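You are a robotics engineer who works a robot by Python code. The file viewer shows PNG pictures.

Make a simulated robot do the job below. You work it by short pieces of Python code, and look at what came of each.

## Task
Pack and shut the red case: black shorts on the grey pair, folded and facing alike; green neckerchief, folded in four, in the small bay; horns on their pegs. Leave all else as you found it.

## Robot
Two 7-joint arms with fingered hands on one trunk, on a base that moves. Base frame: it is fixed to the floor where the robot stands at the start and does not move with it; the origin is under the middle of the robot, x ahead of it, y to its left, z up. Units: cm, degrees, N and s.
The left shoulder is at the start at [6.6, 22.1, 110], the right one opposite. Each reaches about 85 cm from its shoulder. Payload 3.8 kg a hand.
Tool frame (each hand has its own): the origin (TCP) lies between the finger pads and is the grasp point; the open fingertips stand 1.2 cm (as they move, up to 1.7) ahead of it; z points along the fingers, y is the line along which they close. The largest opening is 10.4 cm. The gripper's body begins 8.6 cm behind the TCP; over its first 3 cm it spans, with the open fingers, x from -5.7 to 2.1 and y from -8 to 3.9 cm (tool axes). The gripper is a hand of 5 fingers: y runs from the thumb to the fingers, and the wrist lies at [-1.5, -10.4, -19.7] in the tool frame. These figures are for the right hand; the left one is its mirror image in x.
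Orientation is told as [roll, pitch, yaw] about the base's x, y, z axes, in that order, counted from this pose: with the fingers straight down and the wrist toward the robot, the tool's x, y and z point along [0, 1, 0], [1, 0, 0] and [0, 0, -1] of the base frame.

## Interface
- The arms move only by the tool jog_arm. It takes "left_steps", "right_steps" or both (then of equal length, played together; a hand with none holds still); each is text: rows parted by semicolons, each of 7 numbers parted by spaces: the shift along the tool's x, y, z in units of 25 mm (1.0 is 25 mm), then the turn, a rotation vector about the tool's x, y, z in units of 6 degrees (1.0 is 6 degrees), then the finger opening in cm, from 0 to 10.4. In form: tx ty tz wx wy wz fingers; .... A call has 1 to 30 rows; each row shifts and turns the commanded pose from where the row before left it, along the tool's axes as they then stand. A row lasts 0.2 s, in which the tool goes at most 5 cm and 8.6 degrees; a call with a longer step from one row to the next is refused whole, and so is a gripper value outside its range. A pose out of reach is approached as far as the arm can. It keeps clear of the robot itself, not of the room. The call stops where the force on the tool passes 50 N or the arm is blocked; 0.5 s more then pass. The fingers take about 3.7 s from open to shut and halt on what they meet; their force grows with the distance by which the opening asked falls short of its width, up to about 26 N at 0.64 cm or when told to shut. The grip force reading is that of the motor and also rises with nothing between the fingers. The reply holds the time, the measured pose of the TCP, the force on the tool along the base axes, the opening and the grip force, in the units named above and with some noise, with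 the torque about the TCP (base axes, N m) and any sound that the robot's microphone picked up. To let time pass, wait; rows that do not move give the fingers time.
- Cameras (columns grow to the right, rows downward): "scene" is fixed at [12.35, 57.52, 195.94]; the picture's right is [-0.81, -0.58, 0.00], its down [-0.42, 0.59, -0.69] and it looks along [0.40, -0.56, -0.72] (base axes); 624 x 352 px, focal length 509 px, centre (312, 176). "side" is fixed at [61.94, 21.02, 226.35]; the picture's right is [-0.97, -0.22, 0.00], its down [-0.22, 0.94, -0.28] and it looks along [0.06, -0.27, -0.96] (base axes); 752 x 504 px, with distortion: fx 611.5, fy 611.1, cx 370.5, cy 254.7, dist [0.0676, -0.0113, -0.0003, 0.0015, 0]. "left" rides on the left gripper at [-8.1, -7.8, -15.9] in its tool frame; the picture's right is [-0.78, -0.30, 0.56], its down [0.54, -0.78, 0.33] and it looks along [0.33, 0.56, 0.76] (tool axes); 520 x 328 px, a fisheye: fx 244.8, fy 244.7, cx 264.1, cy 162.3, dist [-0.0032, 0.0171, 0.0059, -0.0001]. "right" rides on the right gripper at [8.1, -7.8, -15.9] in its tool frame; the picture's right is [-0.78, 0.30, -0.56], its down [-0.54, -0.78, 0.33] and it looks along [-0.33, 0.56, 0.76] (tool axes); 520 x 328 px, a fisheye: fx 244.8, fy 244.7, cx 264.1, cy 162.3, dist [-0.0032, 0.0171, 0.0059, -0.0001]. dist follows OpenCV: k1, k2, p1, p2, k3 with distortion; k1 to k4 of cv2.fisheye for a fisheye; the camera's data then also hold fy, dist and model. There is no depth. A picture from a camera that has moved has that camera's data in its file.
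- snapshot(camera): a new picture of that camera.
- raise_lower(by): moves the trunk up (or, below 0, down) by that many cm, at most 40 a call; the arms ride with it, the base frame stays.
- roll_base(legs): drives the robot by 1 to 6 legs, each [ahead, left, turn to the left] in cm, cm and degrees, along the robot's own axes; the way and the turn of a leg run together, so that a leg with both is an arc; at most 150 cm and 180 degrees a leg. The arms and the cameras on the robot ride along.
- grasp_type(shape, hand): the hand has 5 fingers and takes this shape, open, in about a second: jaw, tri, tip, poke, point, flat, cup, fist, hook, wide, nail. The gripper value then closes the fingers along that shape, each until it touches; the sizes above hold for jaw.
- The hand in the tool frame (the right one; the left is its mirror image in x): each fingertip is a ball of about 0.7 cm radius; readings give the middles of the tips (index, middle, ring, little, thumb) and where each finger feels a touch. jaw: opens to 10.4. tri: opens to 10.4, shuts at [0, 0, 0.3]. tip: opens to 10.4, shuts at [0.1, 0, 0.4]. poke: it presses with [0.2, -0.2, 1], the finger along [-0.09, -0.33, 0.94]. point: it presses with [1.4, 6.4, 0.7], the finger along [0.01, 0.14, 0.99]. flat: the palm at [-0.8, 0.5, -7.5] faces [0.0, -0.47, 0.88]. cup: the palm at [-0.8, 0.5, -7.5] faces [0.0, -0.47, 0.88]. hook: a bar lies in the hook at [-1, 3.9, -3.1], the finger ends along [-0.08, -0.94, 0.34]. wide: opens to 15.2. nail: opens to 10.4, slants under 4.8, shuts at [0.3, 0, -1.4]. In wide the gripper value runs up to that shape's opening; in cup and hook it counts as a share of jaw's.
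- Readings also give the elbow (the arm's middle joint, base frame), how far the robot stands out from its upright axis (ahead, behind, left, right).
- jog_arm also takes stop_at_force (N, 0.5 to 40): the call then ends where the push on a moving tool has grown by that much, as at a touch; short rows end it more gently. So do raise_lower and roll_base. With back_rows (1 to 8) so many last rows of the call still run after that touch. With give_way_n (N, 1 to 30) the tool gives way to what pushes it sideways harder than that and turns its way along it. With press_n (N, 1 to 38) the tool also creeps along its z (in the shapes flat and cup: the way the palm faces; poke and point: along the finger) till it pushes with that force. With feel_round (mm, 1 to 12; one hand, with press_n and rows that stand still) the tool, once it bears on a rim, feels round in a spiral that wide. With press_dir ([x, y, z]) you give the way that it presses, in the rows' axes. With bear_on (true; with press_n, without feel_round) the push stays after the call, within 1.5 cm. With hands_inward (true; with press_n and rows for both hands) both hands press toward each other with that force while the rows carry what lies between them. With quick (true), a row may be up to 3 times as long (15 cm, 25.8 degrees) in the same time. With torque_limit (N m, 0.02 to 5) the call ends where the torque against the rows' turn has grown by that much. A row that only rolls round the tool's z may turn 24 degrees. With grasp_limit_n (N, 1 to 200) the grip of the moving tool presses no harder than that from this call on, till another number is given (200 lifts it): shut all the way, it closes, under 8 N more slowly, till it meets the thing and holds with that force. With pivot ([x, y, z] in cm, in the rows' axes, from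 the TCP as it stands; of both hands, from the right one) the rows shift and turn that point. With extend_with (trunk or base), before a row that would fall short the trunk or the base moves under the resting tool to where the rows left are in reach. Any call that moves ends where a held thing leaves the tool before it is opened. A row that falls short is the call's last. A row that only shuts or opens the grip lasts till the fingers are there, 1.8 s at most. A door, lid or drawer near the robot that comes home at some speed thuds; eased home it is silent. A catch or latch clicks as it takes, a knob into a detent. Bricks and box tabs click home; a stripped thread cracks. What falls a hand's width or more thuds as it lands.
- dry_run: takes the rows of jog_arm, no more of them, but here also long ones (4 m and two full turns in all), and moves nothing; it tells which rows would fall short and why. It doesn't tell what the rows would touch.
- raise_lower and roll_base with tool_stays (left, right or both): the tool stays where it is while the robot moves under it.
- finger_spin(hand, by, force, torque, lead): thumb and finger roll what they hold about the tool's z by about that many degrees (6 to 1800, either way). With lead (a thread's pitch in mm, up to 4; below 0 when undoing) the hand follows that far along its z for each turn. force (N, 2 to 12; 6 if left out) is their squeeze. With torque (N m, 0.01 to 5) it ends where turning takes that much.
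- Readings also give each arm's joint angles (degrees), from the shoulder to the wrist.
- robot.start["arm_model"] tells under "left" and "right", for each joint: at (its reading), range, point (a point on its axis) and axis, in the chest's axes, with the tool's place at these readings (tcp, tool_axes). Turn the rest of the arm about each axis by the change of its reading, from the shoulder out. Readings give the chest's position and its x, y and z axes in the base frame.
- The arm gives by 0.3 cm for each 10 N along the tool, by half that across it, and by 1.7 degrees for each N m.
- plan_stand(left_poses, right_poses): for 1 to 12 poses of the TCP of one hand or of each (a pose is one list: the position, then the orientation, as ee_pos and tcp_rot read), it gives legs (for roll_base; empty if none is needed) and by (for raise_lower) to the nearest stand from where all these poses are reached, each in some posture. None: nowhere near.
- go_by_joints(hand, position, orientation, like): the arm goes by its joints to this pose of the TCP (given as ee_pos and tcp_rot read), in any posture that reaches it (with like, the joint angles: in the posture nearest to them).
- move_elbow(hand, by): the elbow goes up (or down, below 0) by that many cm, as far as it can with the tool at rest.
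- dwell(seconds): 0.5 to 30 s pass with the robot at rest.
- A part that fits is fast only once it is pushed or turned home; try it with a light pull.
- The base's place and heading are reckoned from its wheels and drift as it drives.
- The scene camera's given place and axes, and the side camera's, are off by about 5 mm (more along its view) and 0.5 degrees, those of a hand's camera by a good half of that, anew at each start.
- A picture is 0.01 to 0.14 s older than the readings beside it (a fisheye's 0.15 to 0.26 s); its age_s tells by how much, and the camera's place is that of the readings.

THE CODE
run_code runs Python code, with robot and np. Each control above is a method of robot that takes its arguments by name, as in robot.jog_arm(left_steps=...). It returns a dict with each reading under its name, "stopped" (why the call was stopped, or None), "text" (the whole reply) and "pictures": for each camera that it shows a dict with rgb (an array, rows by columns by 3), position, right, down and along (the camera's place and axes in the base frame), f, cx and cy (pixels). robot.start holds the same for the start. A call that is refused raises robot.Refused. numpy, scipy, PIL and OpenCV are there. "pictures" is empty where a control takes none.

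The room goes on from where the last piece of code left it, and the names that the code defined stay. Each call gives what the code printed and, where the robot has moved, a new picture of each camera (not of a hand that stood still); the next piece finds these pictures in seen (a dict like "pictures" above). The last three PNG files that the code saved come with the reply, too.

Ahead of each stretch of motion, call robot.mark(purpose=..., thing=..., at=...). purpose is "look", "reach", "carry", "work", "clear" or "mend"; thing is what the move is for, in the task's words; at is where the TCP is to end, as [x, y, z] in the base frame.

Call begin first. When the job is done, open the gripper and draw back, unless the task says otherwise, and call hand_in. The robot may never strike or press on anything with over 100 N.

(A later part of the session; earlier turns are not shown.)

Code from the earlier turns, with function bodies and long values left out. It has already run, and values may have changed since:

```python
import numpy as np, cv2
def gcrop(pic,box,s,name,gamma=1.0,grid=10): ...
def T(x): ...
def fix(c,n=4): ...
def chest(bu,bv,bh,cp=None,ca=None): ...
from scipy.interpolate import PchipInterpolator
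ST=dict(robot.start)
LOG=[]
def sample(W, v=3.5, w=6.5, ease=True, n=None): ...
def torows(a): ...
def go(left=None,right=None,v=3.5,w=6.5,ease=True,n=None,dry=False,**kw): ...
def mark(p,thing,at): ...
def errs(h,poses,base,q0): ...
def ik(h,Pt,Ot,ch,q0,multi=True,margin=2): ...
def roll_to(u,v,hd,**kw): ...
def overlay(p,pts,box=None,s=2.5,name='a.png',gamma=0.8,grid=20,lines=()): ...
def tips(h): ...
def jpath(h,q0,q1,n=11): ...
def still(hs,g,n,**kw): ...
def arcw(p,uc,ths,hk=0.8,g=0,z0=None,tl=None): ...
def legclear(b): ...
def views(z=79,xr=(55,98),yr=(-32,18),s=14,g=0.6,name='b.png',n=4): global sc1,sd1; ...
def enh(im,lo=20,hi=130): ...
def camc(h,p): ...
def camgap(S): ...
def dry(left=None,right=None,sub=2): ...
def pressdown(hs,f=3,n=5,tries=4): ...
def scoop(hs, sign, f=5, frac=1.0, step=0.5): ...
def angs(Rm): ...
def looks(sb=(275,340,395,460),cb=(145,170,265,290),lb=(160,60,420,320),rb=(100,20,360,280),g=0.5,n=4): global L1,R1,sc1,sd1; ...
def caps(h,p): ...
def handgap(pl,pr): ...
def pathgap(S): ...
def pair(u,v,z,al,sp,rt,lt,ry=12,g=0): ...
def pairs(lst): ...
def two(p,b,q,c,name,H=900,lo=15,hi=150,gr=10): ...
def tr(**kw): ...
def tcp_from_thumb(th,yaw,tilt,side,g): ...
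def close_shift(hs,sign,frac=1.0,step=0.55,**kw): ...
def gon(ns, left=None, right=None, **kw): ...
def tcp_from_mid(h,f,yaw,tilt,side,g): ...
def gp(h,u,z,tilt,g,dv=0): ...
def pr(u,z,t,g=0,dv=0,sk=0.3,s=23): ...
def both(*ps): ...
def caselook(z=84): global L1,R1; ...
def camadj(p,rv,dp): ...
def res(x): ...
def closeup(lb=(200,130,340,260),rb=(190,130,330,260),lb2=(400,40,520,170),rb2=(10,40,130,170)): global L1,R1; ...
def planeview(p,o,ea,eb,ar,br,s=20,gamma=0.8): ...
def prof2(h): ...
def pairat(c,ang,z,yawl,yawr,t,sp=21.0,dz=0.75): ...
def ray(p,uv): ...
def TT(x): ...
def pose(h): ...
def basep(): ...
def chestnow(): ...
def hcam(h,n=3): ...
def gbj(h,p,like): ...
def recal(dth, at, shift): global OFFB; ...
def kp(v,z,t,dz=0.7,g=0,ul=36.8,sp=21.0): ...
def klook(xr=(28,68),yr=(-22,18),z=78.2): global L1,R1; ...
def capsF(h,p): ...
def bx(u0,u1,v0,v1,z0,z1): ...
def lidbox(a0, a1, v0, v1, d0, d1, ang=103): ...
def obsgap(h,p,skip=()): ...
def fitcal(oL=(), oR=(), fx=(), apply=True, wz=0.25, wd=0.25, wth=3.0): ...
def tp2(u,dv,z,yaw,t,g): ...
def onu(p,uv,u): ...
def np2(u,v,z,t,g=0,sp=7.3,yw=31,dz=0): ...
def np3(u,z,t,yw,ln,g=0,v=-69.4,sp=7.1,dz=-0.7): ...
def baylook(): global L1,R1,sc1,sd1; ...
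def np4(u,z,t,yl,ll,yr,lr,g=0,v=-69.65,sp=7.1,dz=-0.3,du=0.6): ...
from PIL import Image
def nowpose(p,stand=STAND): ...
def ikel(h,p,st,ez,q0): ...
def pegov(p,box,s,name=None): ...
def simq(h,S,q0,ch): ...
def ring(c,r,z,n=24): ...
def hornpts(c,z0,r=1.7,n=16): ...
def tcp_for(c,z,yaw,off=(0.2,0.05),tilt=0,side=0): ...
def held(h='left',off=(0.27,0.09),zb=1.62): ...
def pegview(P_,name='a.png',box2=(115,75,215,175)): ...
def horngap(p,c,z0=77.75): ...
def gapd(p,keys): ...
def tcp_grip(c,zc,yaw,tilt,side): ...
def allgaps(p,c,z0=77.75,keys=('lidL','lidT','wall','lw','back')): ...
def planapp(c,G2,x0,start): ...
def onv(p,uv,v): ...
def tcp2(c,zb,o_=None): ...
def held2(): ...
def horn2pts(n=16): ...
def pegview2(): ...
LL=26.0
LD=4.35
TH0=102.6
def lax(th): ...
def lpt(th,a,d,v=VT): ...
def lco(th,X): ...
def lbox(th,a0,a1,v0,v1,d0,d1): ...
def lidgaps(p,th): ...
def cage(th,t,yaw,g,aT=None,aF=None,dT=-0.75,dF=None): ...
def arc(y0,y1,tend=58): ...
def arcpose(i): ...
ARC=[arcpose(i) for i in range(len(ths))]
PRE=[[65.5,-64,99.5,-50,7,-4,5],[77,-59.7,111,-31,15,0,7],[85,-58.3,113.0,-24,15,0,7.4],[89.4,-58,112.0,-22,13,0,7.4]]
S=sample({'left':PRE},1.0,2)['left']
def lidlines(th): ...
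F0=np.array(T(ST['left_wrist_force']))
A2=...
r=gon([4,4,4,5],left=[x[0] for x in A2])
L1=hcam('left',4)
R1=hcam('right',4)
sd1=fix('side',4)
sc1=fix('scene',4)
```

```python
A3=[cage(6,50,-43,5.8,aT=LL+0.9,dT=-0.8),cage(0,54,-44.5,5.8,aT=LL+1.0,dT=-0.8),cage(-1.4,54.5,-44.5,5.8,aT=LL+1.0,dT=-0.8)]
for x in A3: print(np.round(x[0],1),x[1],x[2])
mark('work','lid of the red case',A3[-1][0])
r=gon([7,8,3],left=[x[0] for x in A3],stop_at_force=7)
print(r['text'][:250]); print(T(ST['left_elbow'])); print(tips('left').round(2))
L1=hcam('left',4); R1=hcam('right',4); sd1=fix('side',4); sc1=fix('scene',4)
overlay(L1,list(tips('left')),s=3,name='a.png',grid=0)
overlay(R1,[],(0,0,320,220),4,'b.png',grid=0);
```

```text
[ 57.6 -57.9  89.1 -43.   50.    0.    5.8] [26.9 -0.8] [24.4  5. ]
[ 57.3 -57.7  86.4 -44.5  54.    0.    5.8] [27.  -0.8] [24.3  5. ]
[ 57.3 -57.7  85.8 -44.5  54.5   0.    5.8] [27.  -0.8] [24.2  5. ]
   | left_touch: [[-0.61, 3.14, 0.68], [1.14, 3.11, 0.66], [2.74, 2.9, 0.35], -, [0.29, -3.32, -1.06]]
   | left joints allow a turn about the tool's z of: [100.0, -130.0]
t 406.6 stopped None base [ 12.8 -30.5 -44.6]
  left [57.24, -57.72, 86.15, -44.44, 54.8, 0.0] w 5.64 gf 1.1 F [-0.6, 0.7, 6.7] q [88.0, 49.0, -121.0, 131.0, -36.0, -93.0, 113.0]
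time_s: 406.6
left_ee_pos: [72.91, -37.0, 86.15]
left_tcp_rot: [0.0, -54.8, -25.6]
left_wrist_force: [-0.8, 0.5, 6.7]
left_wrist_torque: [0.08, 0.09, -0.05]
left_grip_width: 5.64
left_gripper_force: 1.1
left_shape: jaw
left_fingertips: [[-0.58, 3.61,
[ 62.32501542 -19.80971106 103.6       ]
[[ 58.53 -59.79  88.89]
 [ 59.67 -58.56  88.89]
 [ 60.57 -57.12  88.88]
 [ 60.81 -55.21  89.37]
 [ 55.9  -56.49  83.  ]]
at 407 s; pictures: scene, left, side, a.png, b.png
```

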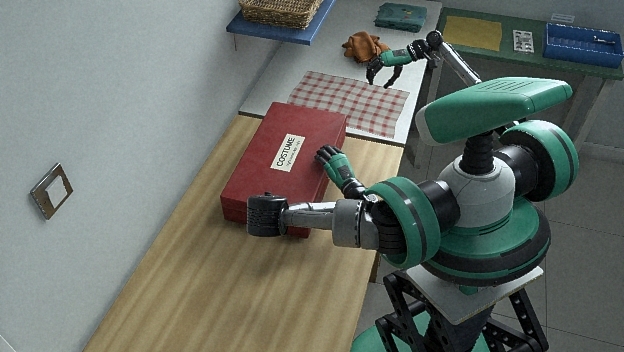

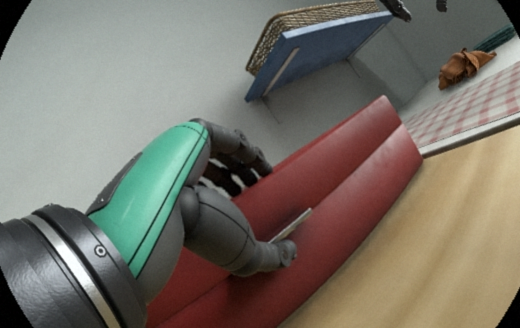

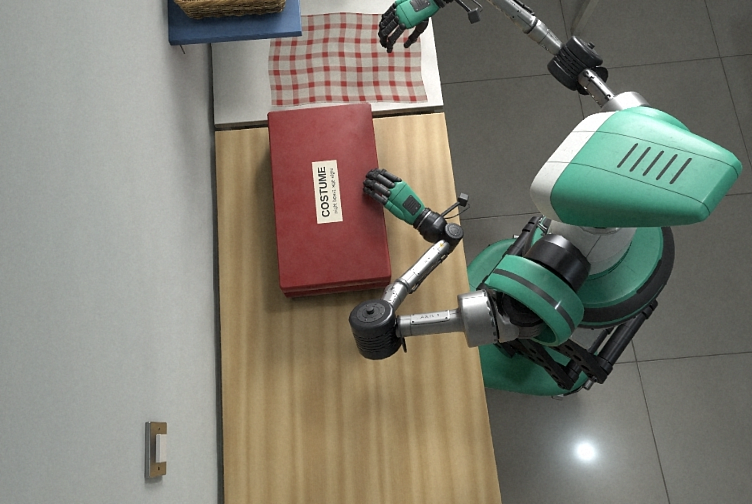

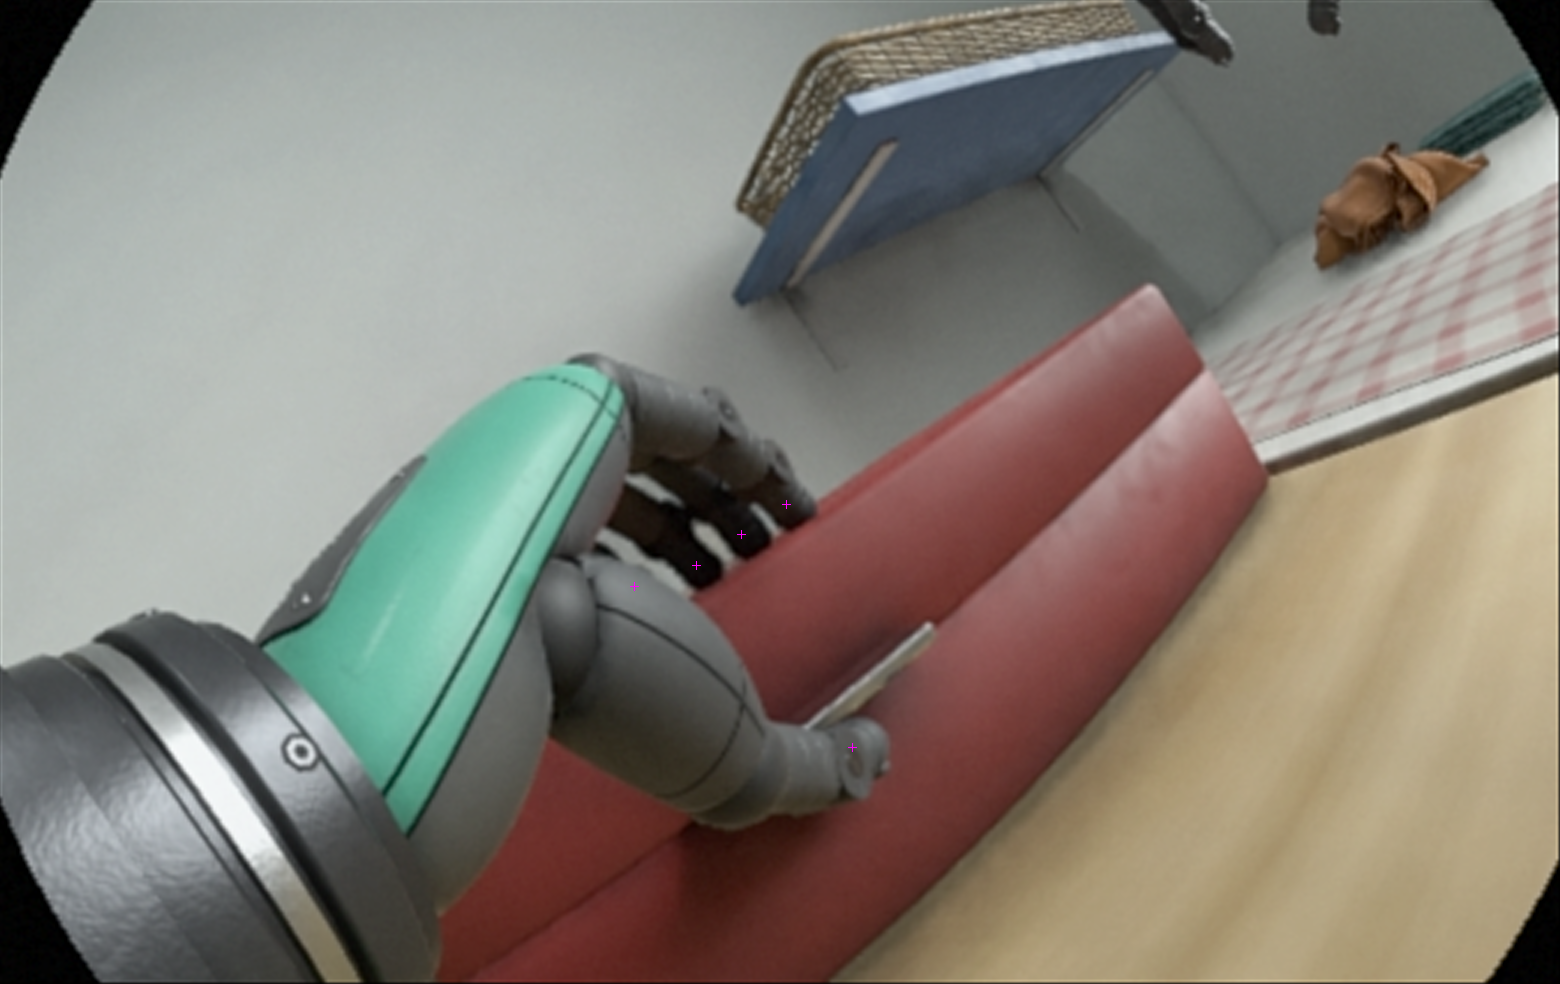

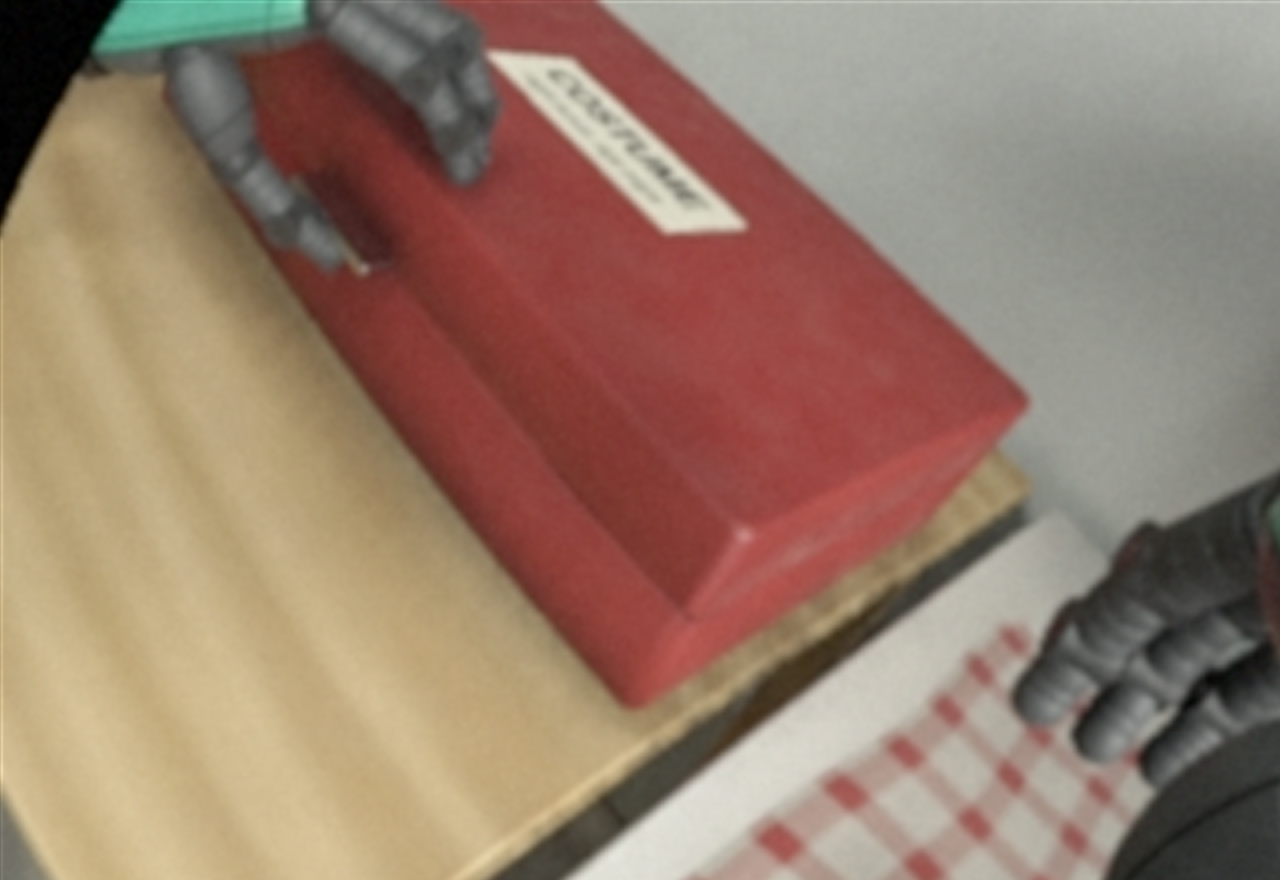

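```python
print(r['text'][-700:])
L1=hcam('left',8); R1=hcam('right',8); sd1=fix('side',8); sc1=fix('scene',8)
a_=gcrop(L1,(290,90,430,230),6.4,None,0.8,0); b_=gcrop(R1,(110,80,265,190),6.4,None,0.8,0)
b_=np.vstack([b_,np.zeros((len(a_)-len(b_),b_.shape[1],3),np.uint8)])
Image.fromarray(np.hstack([a_,b_])).save('a.png')
two(sd1,(265,255,400,305),sc1,(210,180,320,245),'t.png',H=420,lo=5,hi=160,gr=0)
```

```text
2.3, 38.7]
right_wrist_force: [0.1, 0.3, 0.4]
right_wrist_torque: [-0.08, 0.05, -0.01]
right_grip_width: 3.96
right_gripper_force: 0.1
right_shape: jaw
right_fingertips: [[0.67, 2.72, 0.36], [-1.17, 2.71, 0.37], [-2.71, 2.82, 0.1], [-4.31, 2.97, -1.17], [0.04, -2.82, 0.36]]
right_joint angles: [73.3, 32.0, -32.0, 62.3, 93.9, -74.2, -52.8]
right_elbow: [34.09, -71.21, 100.03]
left joints allow a turn about the tool's z of: [100.0, -130.0]
trunk travel left (down, up): [-18.2, 27.4]
robot x, y, heading: [22.21, -25.55, -25.8]
stands out: [74.0, 36.0, 49.0, 43.0]
chest position: [25.03, -26.44, 110.62]
chest axes: [[0.8814, -0.4295, -0.1966], [0.4381, 0.8989, 0.0001], [0.1767, -0.0862, 0.9805]]
at 407 s; pictures: a.png, t.png
```

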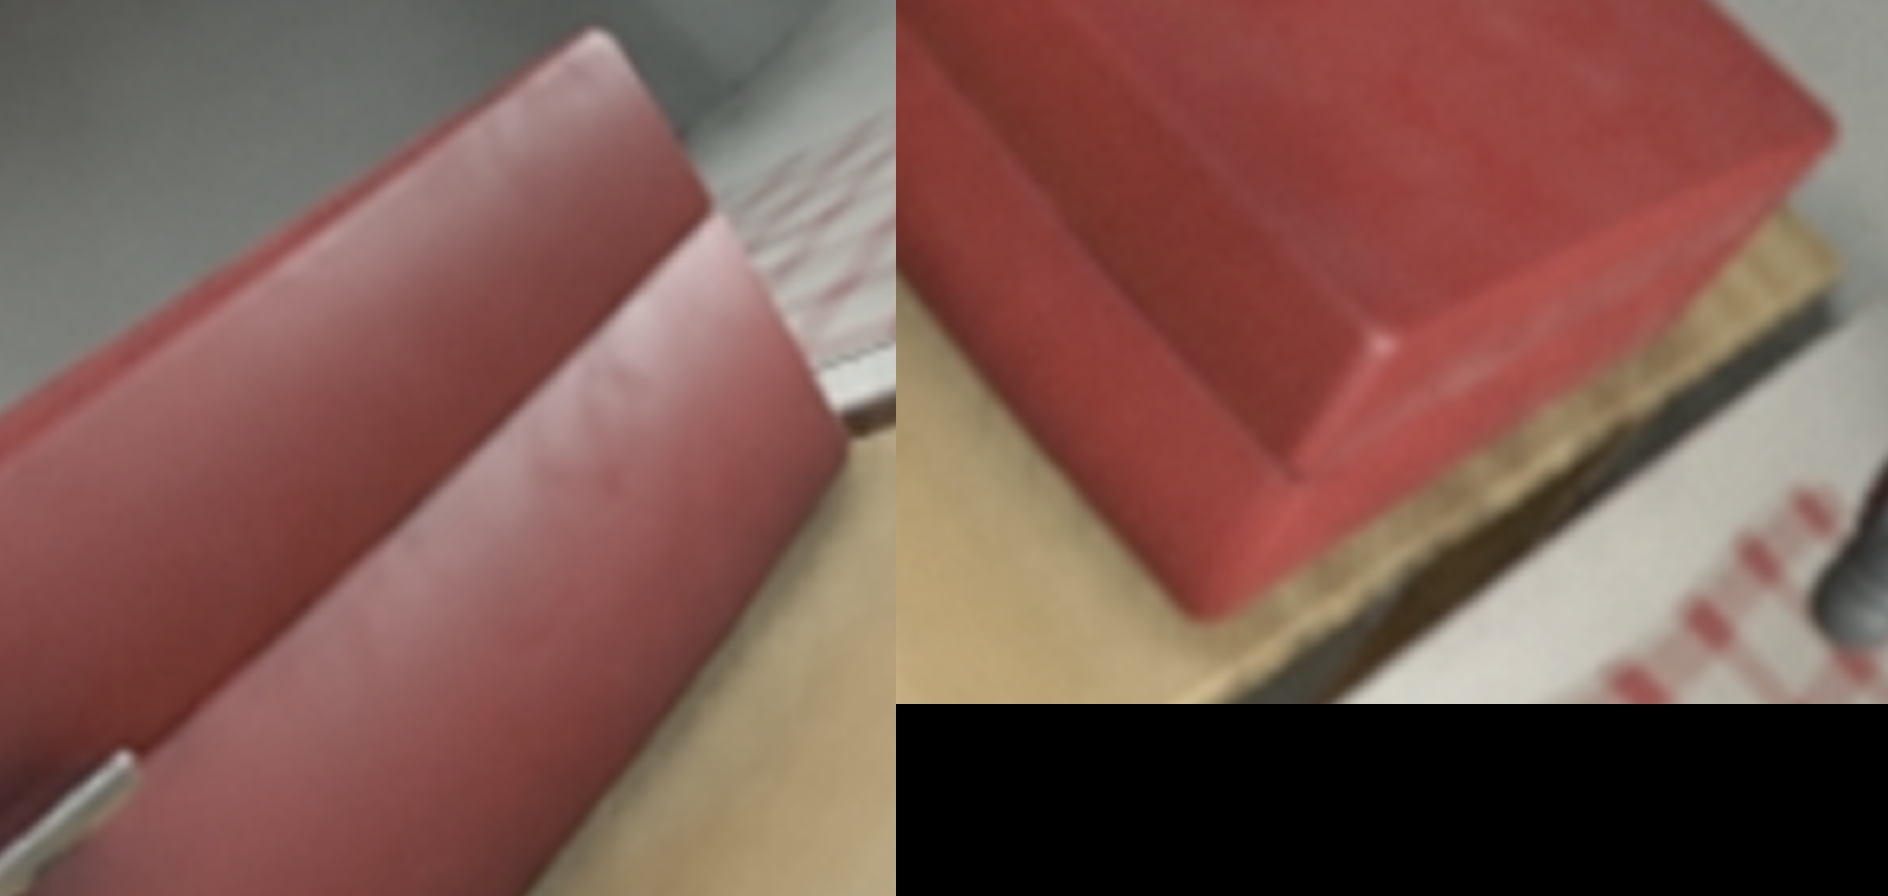

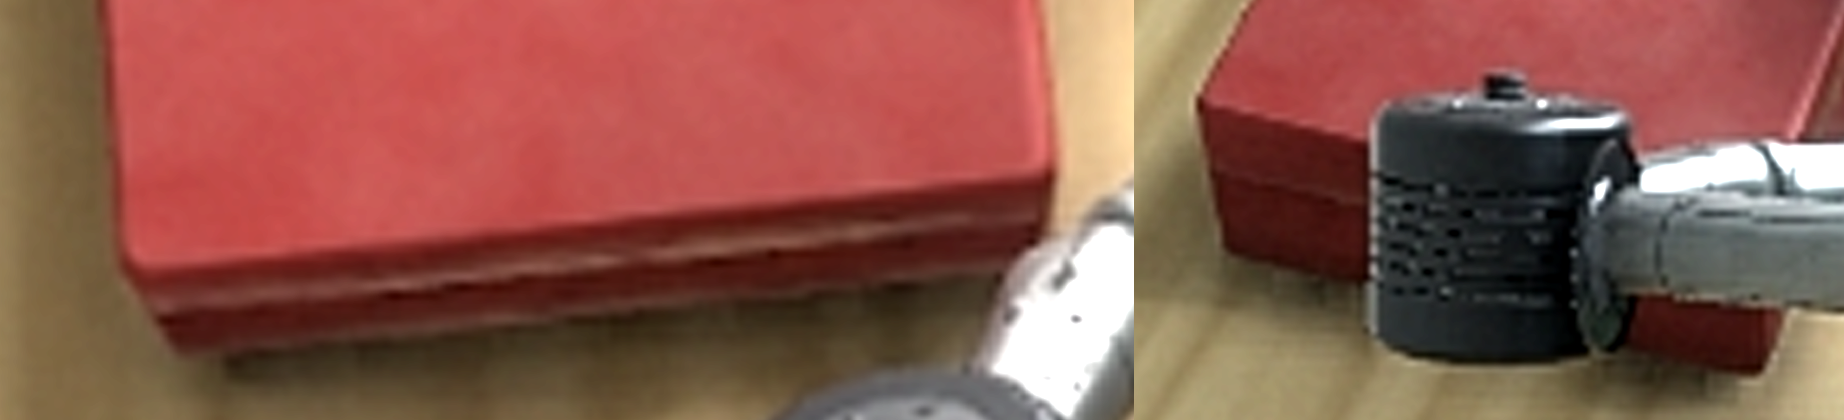

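```python
p0=pose('left')
WL=[[p0[0]-0.4,p0[1],p0[2],-44.4,54.8,0,7.6],[p0[0]-4,p0[1]-0.5,p0[2]+0.1,-44,54,0,8.2],[49.5,-61,89.5,-43,47,0,8.2],[46.5,-65,96,-42,36,0,8.2]]
S=sample({'left':WL,'right':[list(pose('right'))+[4]]*4},1.5,3)
print(pathgap(S),{k:min(lidgaps(p,0)[k] for p in S['left'][3:]) for k in ('tab','fw','table','front')})
o=simq('left',S['left'],ST['left_joint angles'],chest(*basep())); print(o[-1].round(0),o[:,3].max().round(0))
rows=torows(PchipInterpolator(np.arange(5),np.array([list(p0)+[5.8]]+WL))(np.linspace(0,4,13)))
d=robot.dry_run(left_steps=';'.join(rows))['text']; print(d[:200])
if 'every row is in reach' in d:
    mark('clear','lid of the red case',WL[-1])
    r=gon([3,3,3,4],left=WL)
    L1=hcam('left',6); R1=hcam('right',6); sd1=fix('side',6); sc1=fix('scene',6)
    Image.fromarray(gcrop(sd1,(130,0,560,380),2.6,None,0.9,0)).save('a.png'); Image.fromarray(gcrop(sc1,(140,0,460,280),3.5,None,0.9,0)).save('b.png')
```

```text
(18.6, 'idx', 'idx') {'tab': (3.0, 'th'), 'fw': (0.7, 'mid'), 'table': (3.3, 'th'), 'front': (4.1, 'th')}
[  90.   25.  -90.  130.    6. -107.   92.   59.  -31.  105.] 134.0
every row is in reach
left fingertips at the last pose, as now bent (base frame): [[67.9, -49.1, 97.5], [68.5, -47.6, 97.5], [68.8, -45.9, 97.5], [68.6, -44.1, 98.5], [62.7, -46.3, 93.4]]
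   | left joints allow a turn about the tool's z of: [280.0, -10.0]
t 411.1 stopped None base [ 12.8 -30.5 -44.6]
  left [46.57, -65.03, 95.71, -42.04, 35.6, 0.0] w 8.31 gf 0.0 F [0.5, -0.4, 1.4] q [89.0, 25.0, -89.0, 131.0, 6.0, -109.0, 92.0]
at 411 s; pictures: scene, left, side, a.png, b.png
```

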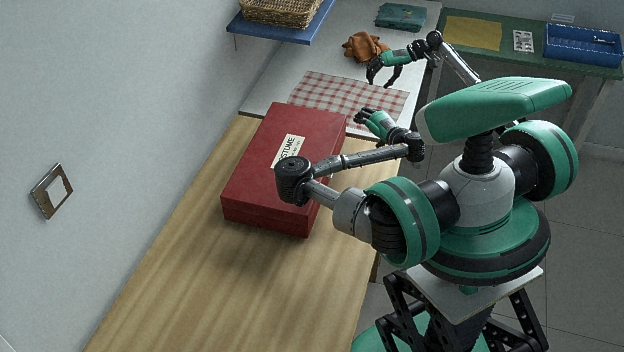

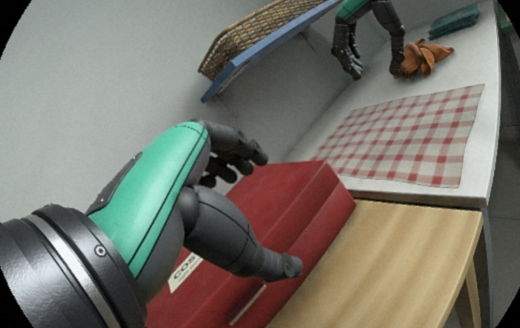

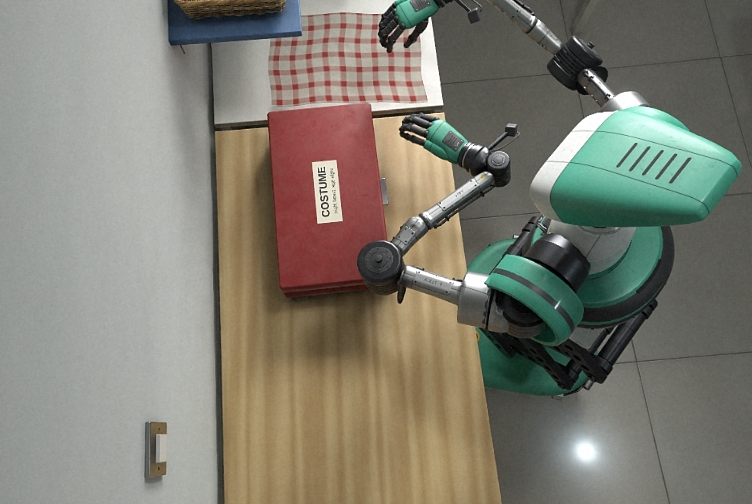

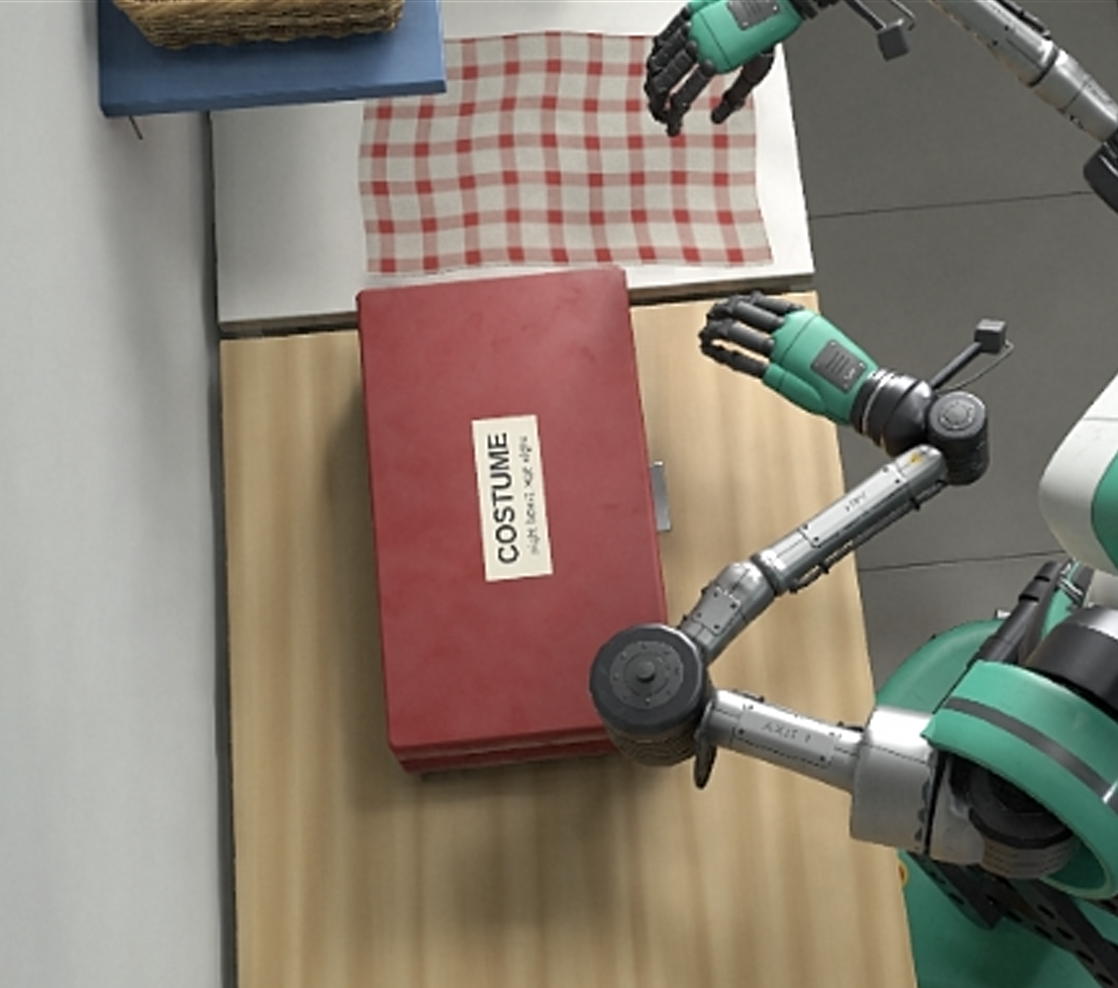

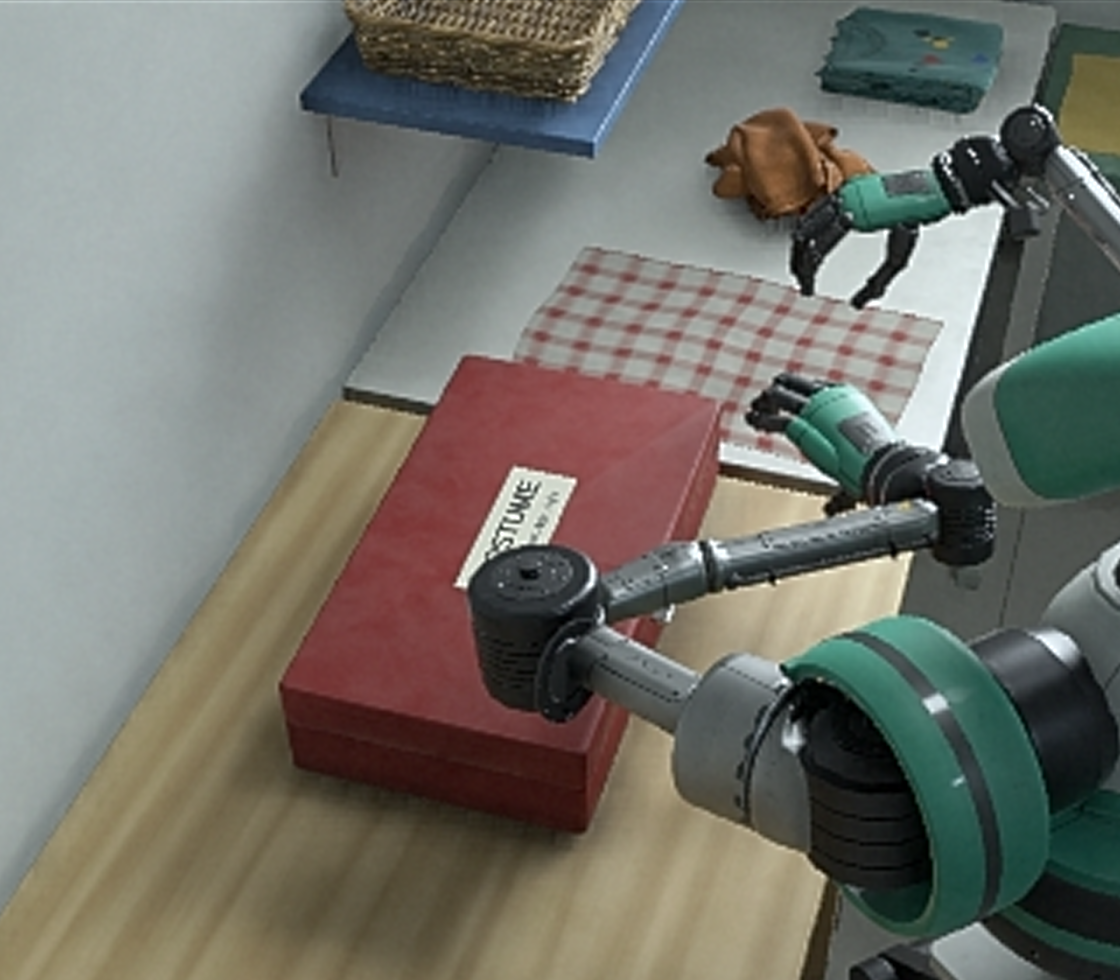

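```python
s0=robot.start['pictures']
top=np.hstack([cv2.resize(s0['scene']['rgb'],None,fx=1.5,fy=1.5),cv2.resize(sc1['rgb'],None,fx=1.5,fy=1.5)])
Image.fromarray(top).save('a.png')
Image.fromarray(np.hstack([cv2.resize(s0['side']['rgb'],None,fx=1.25,fy=1.25),cv2.resize(sd1['rgb'],None,fx=1.25,fy=1.25)])).save('b.png')
a_=gcrop(L1,(220,140,380,328),4.5,None,0.8,0); b_=gcrop(R1,(20,0,280,190),4.45,None,0.8,0); m=min(len(a_),len(b_))
Image.fromarray(np.hstack([a_[:m],b_[:m]])).save('c.png')
print([ (l['time_s'],x) for l in LOG for x in l.get('text','').split('\n') if any(w in x.lower() for w in ('sound','thud','click','crack'))])
```

```text
[]
at 411 s; pictures: a.png, b.png, c.png
```

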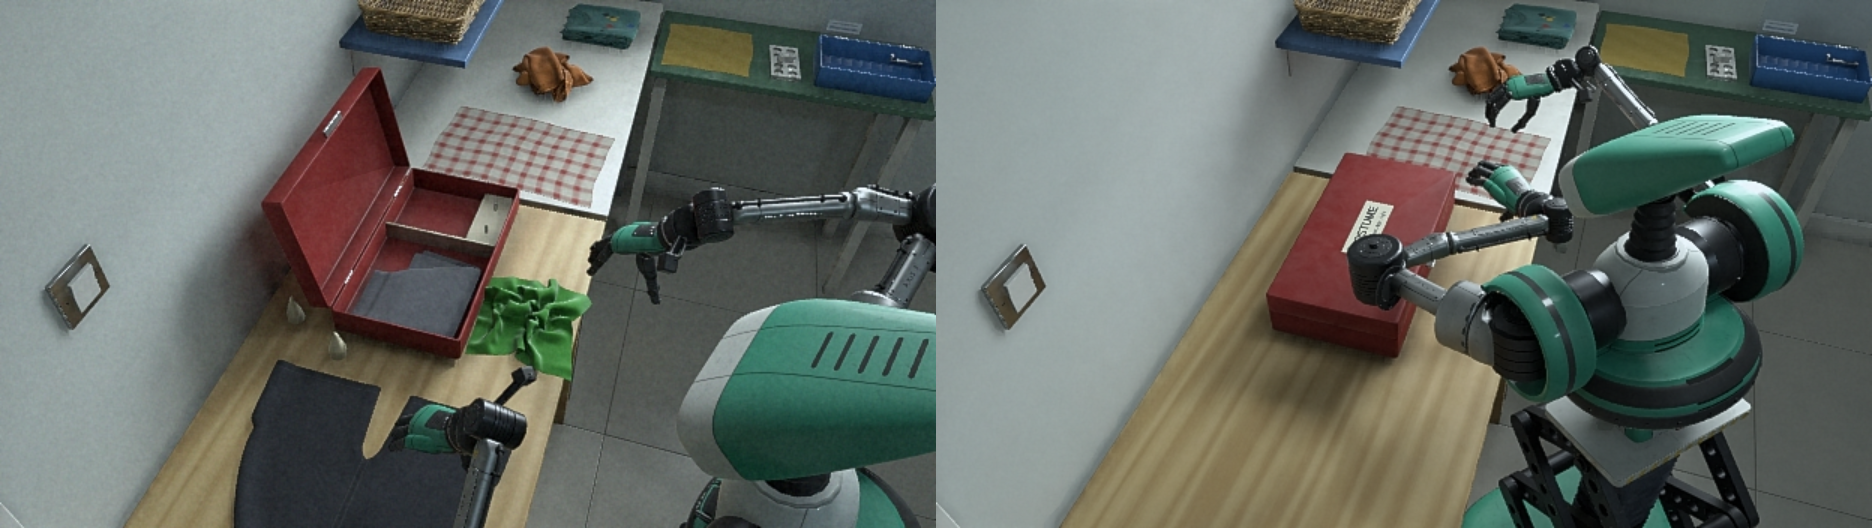

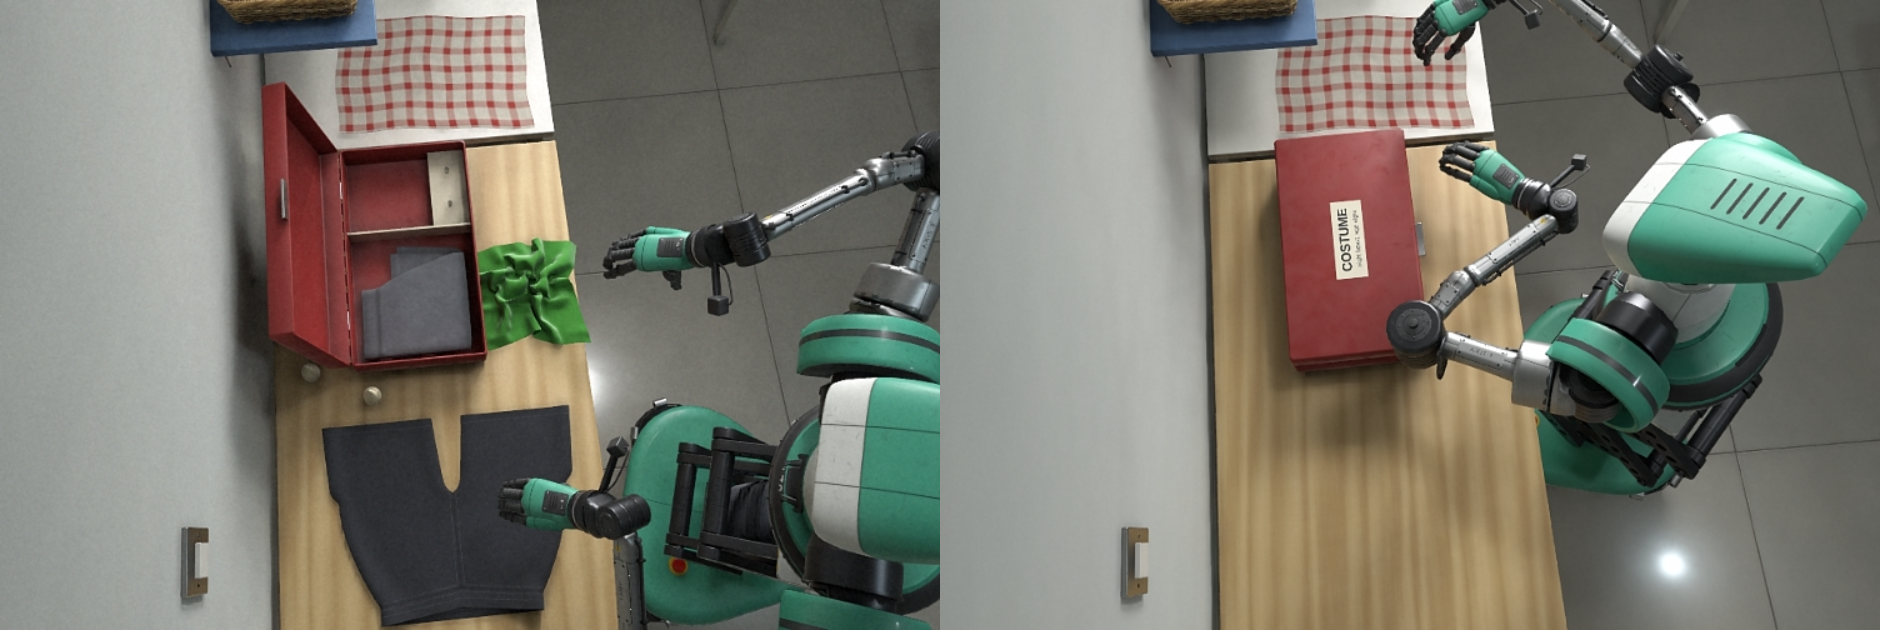

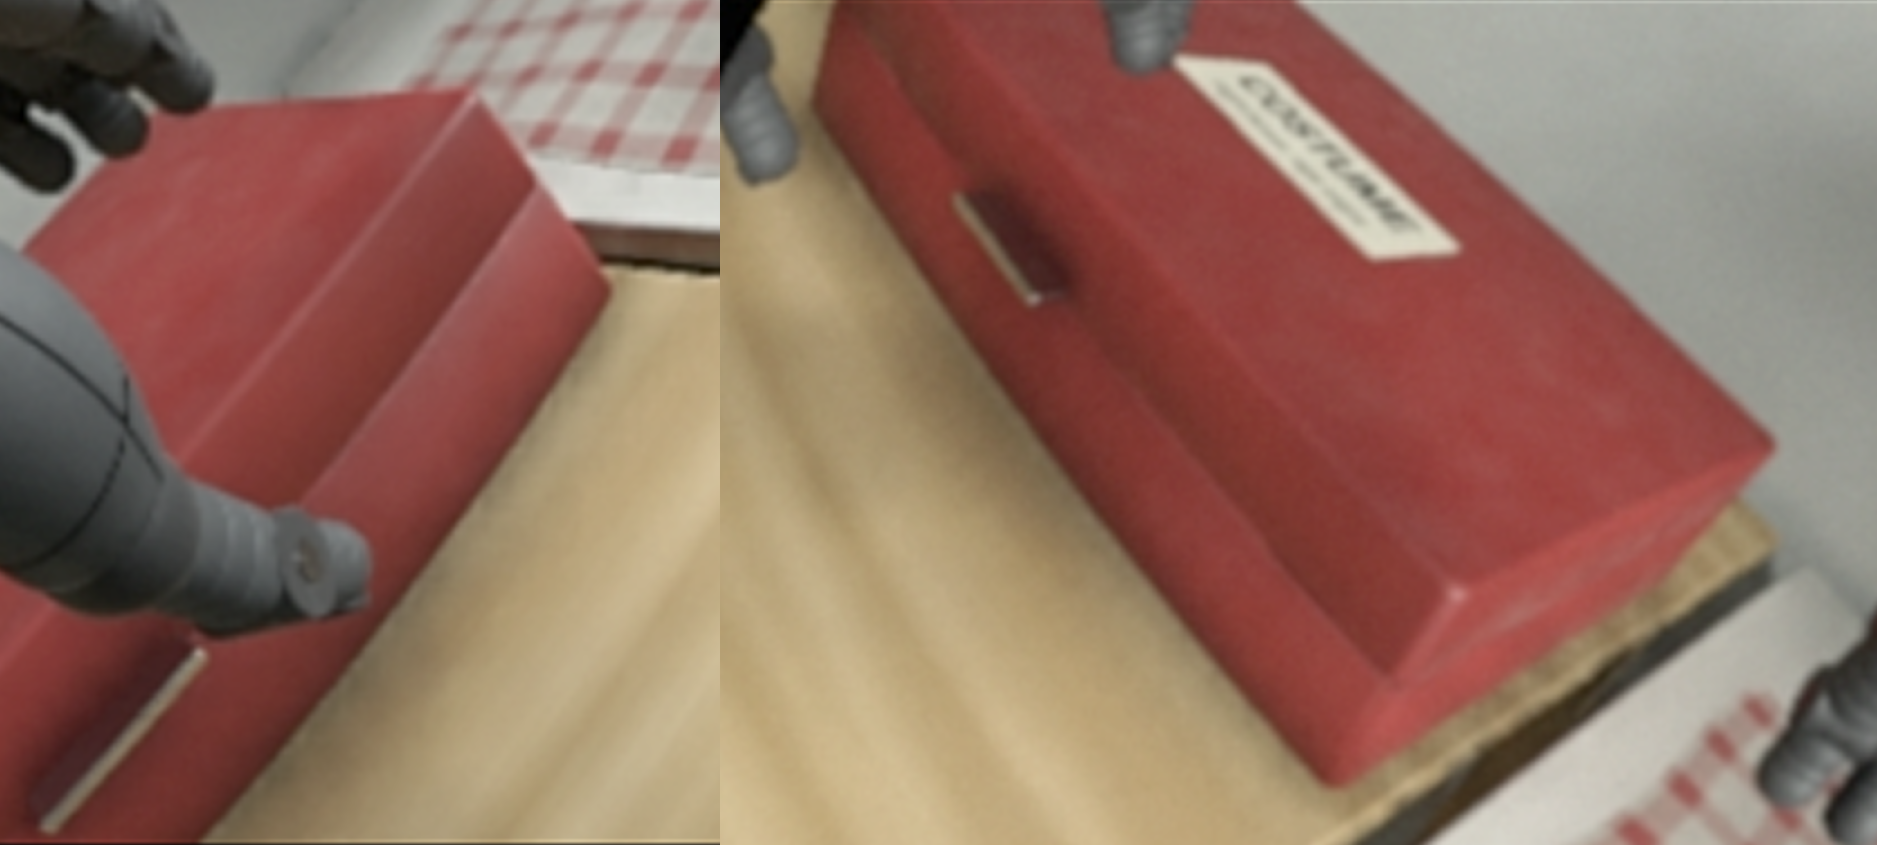

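Request:
hand_in()

```text
Handed in.
```

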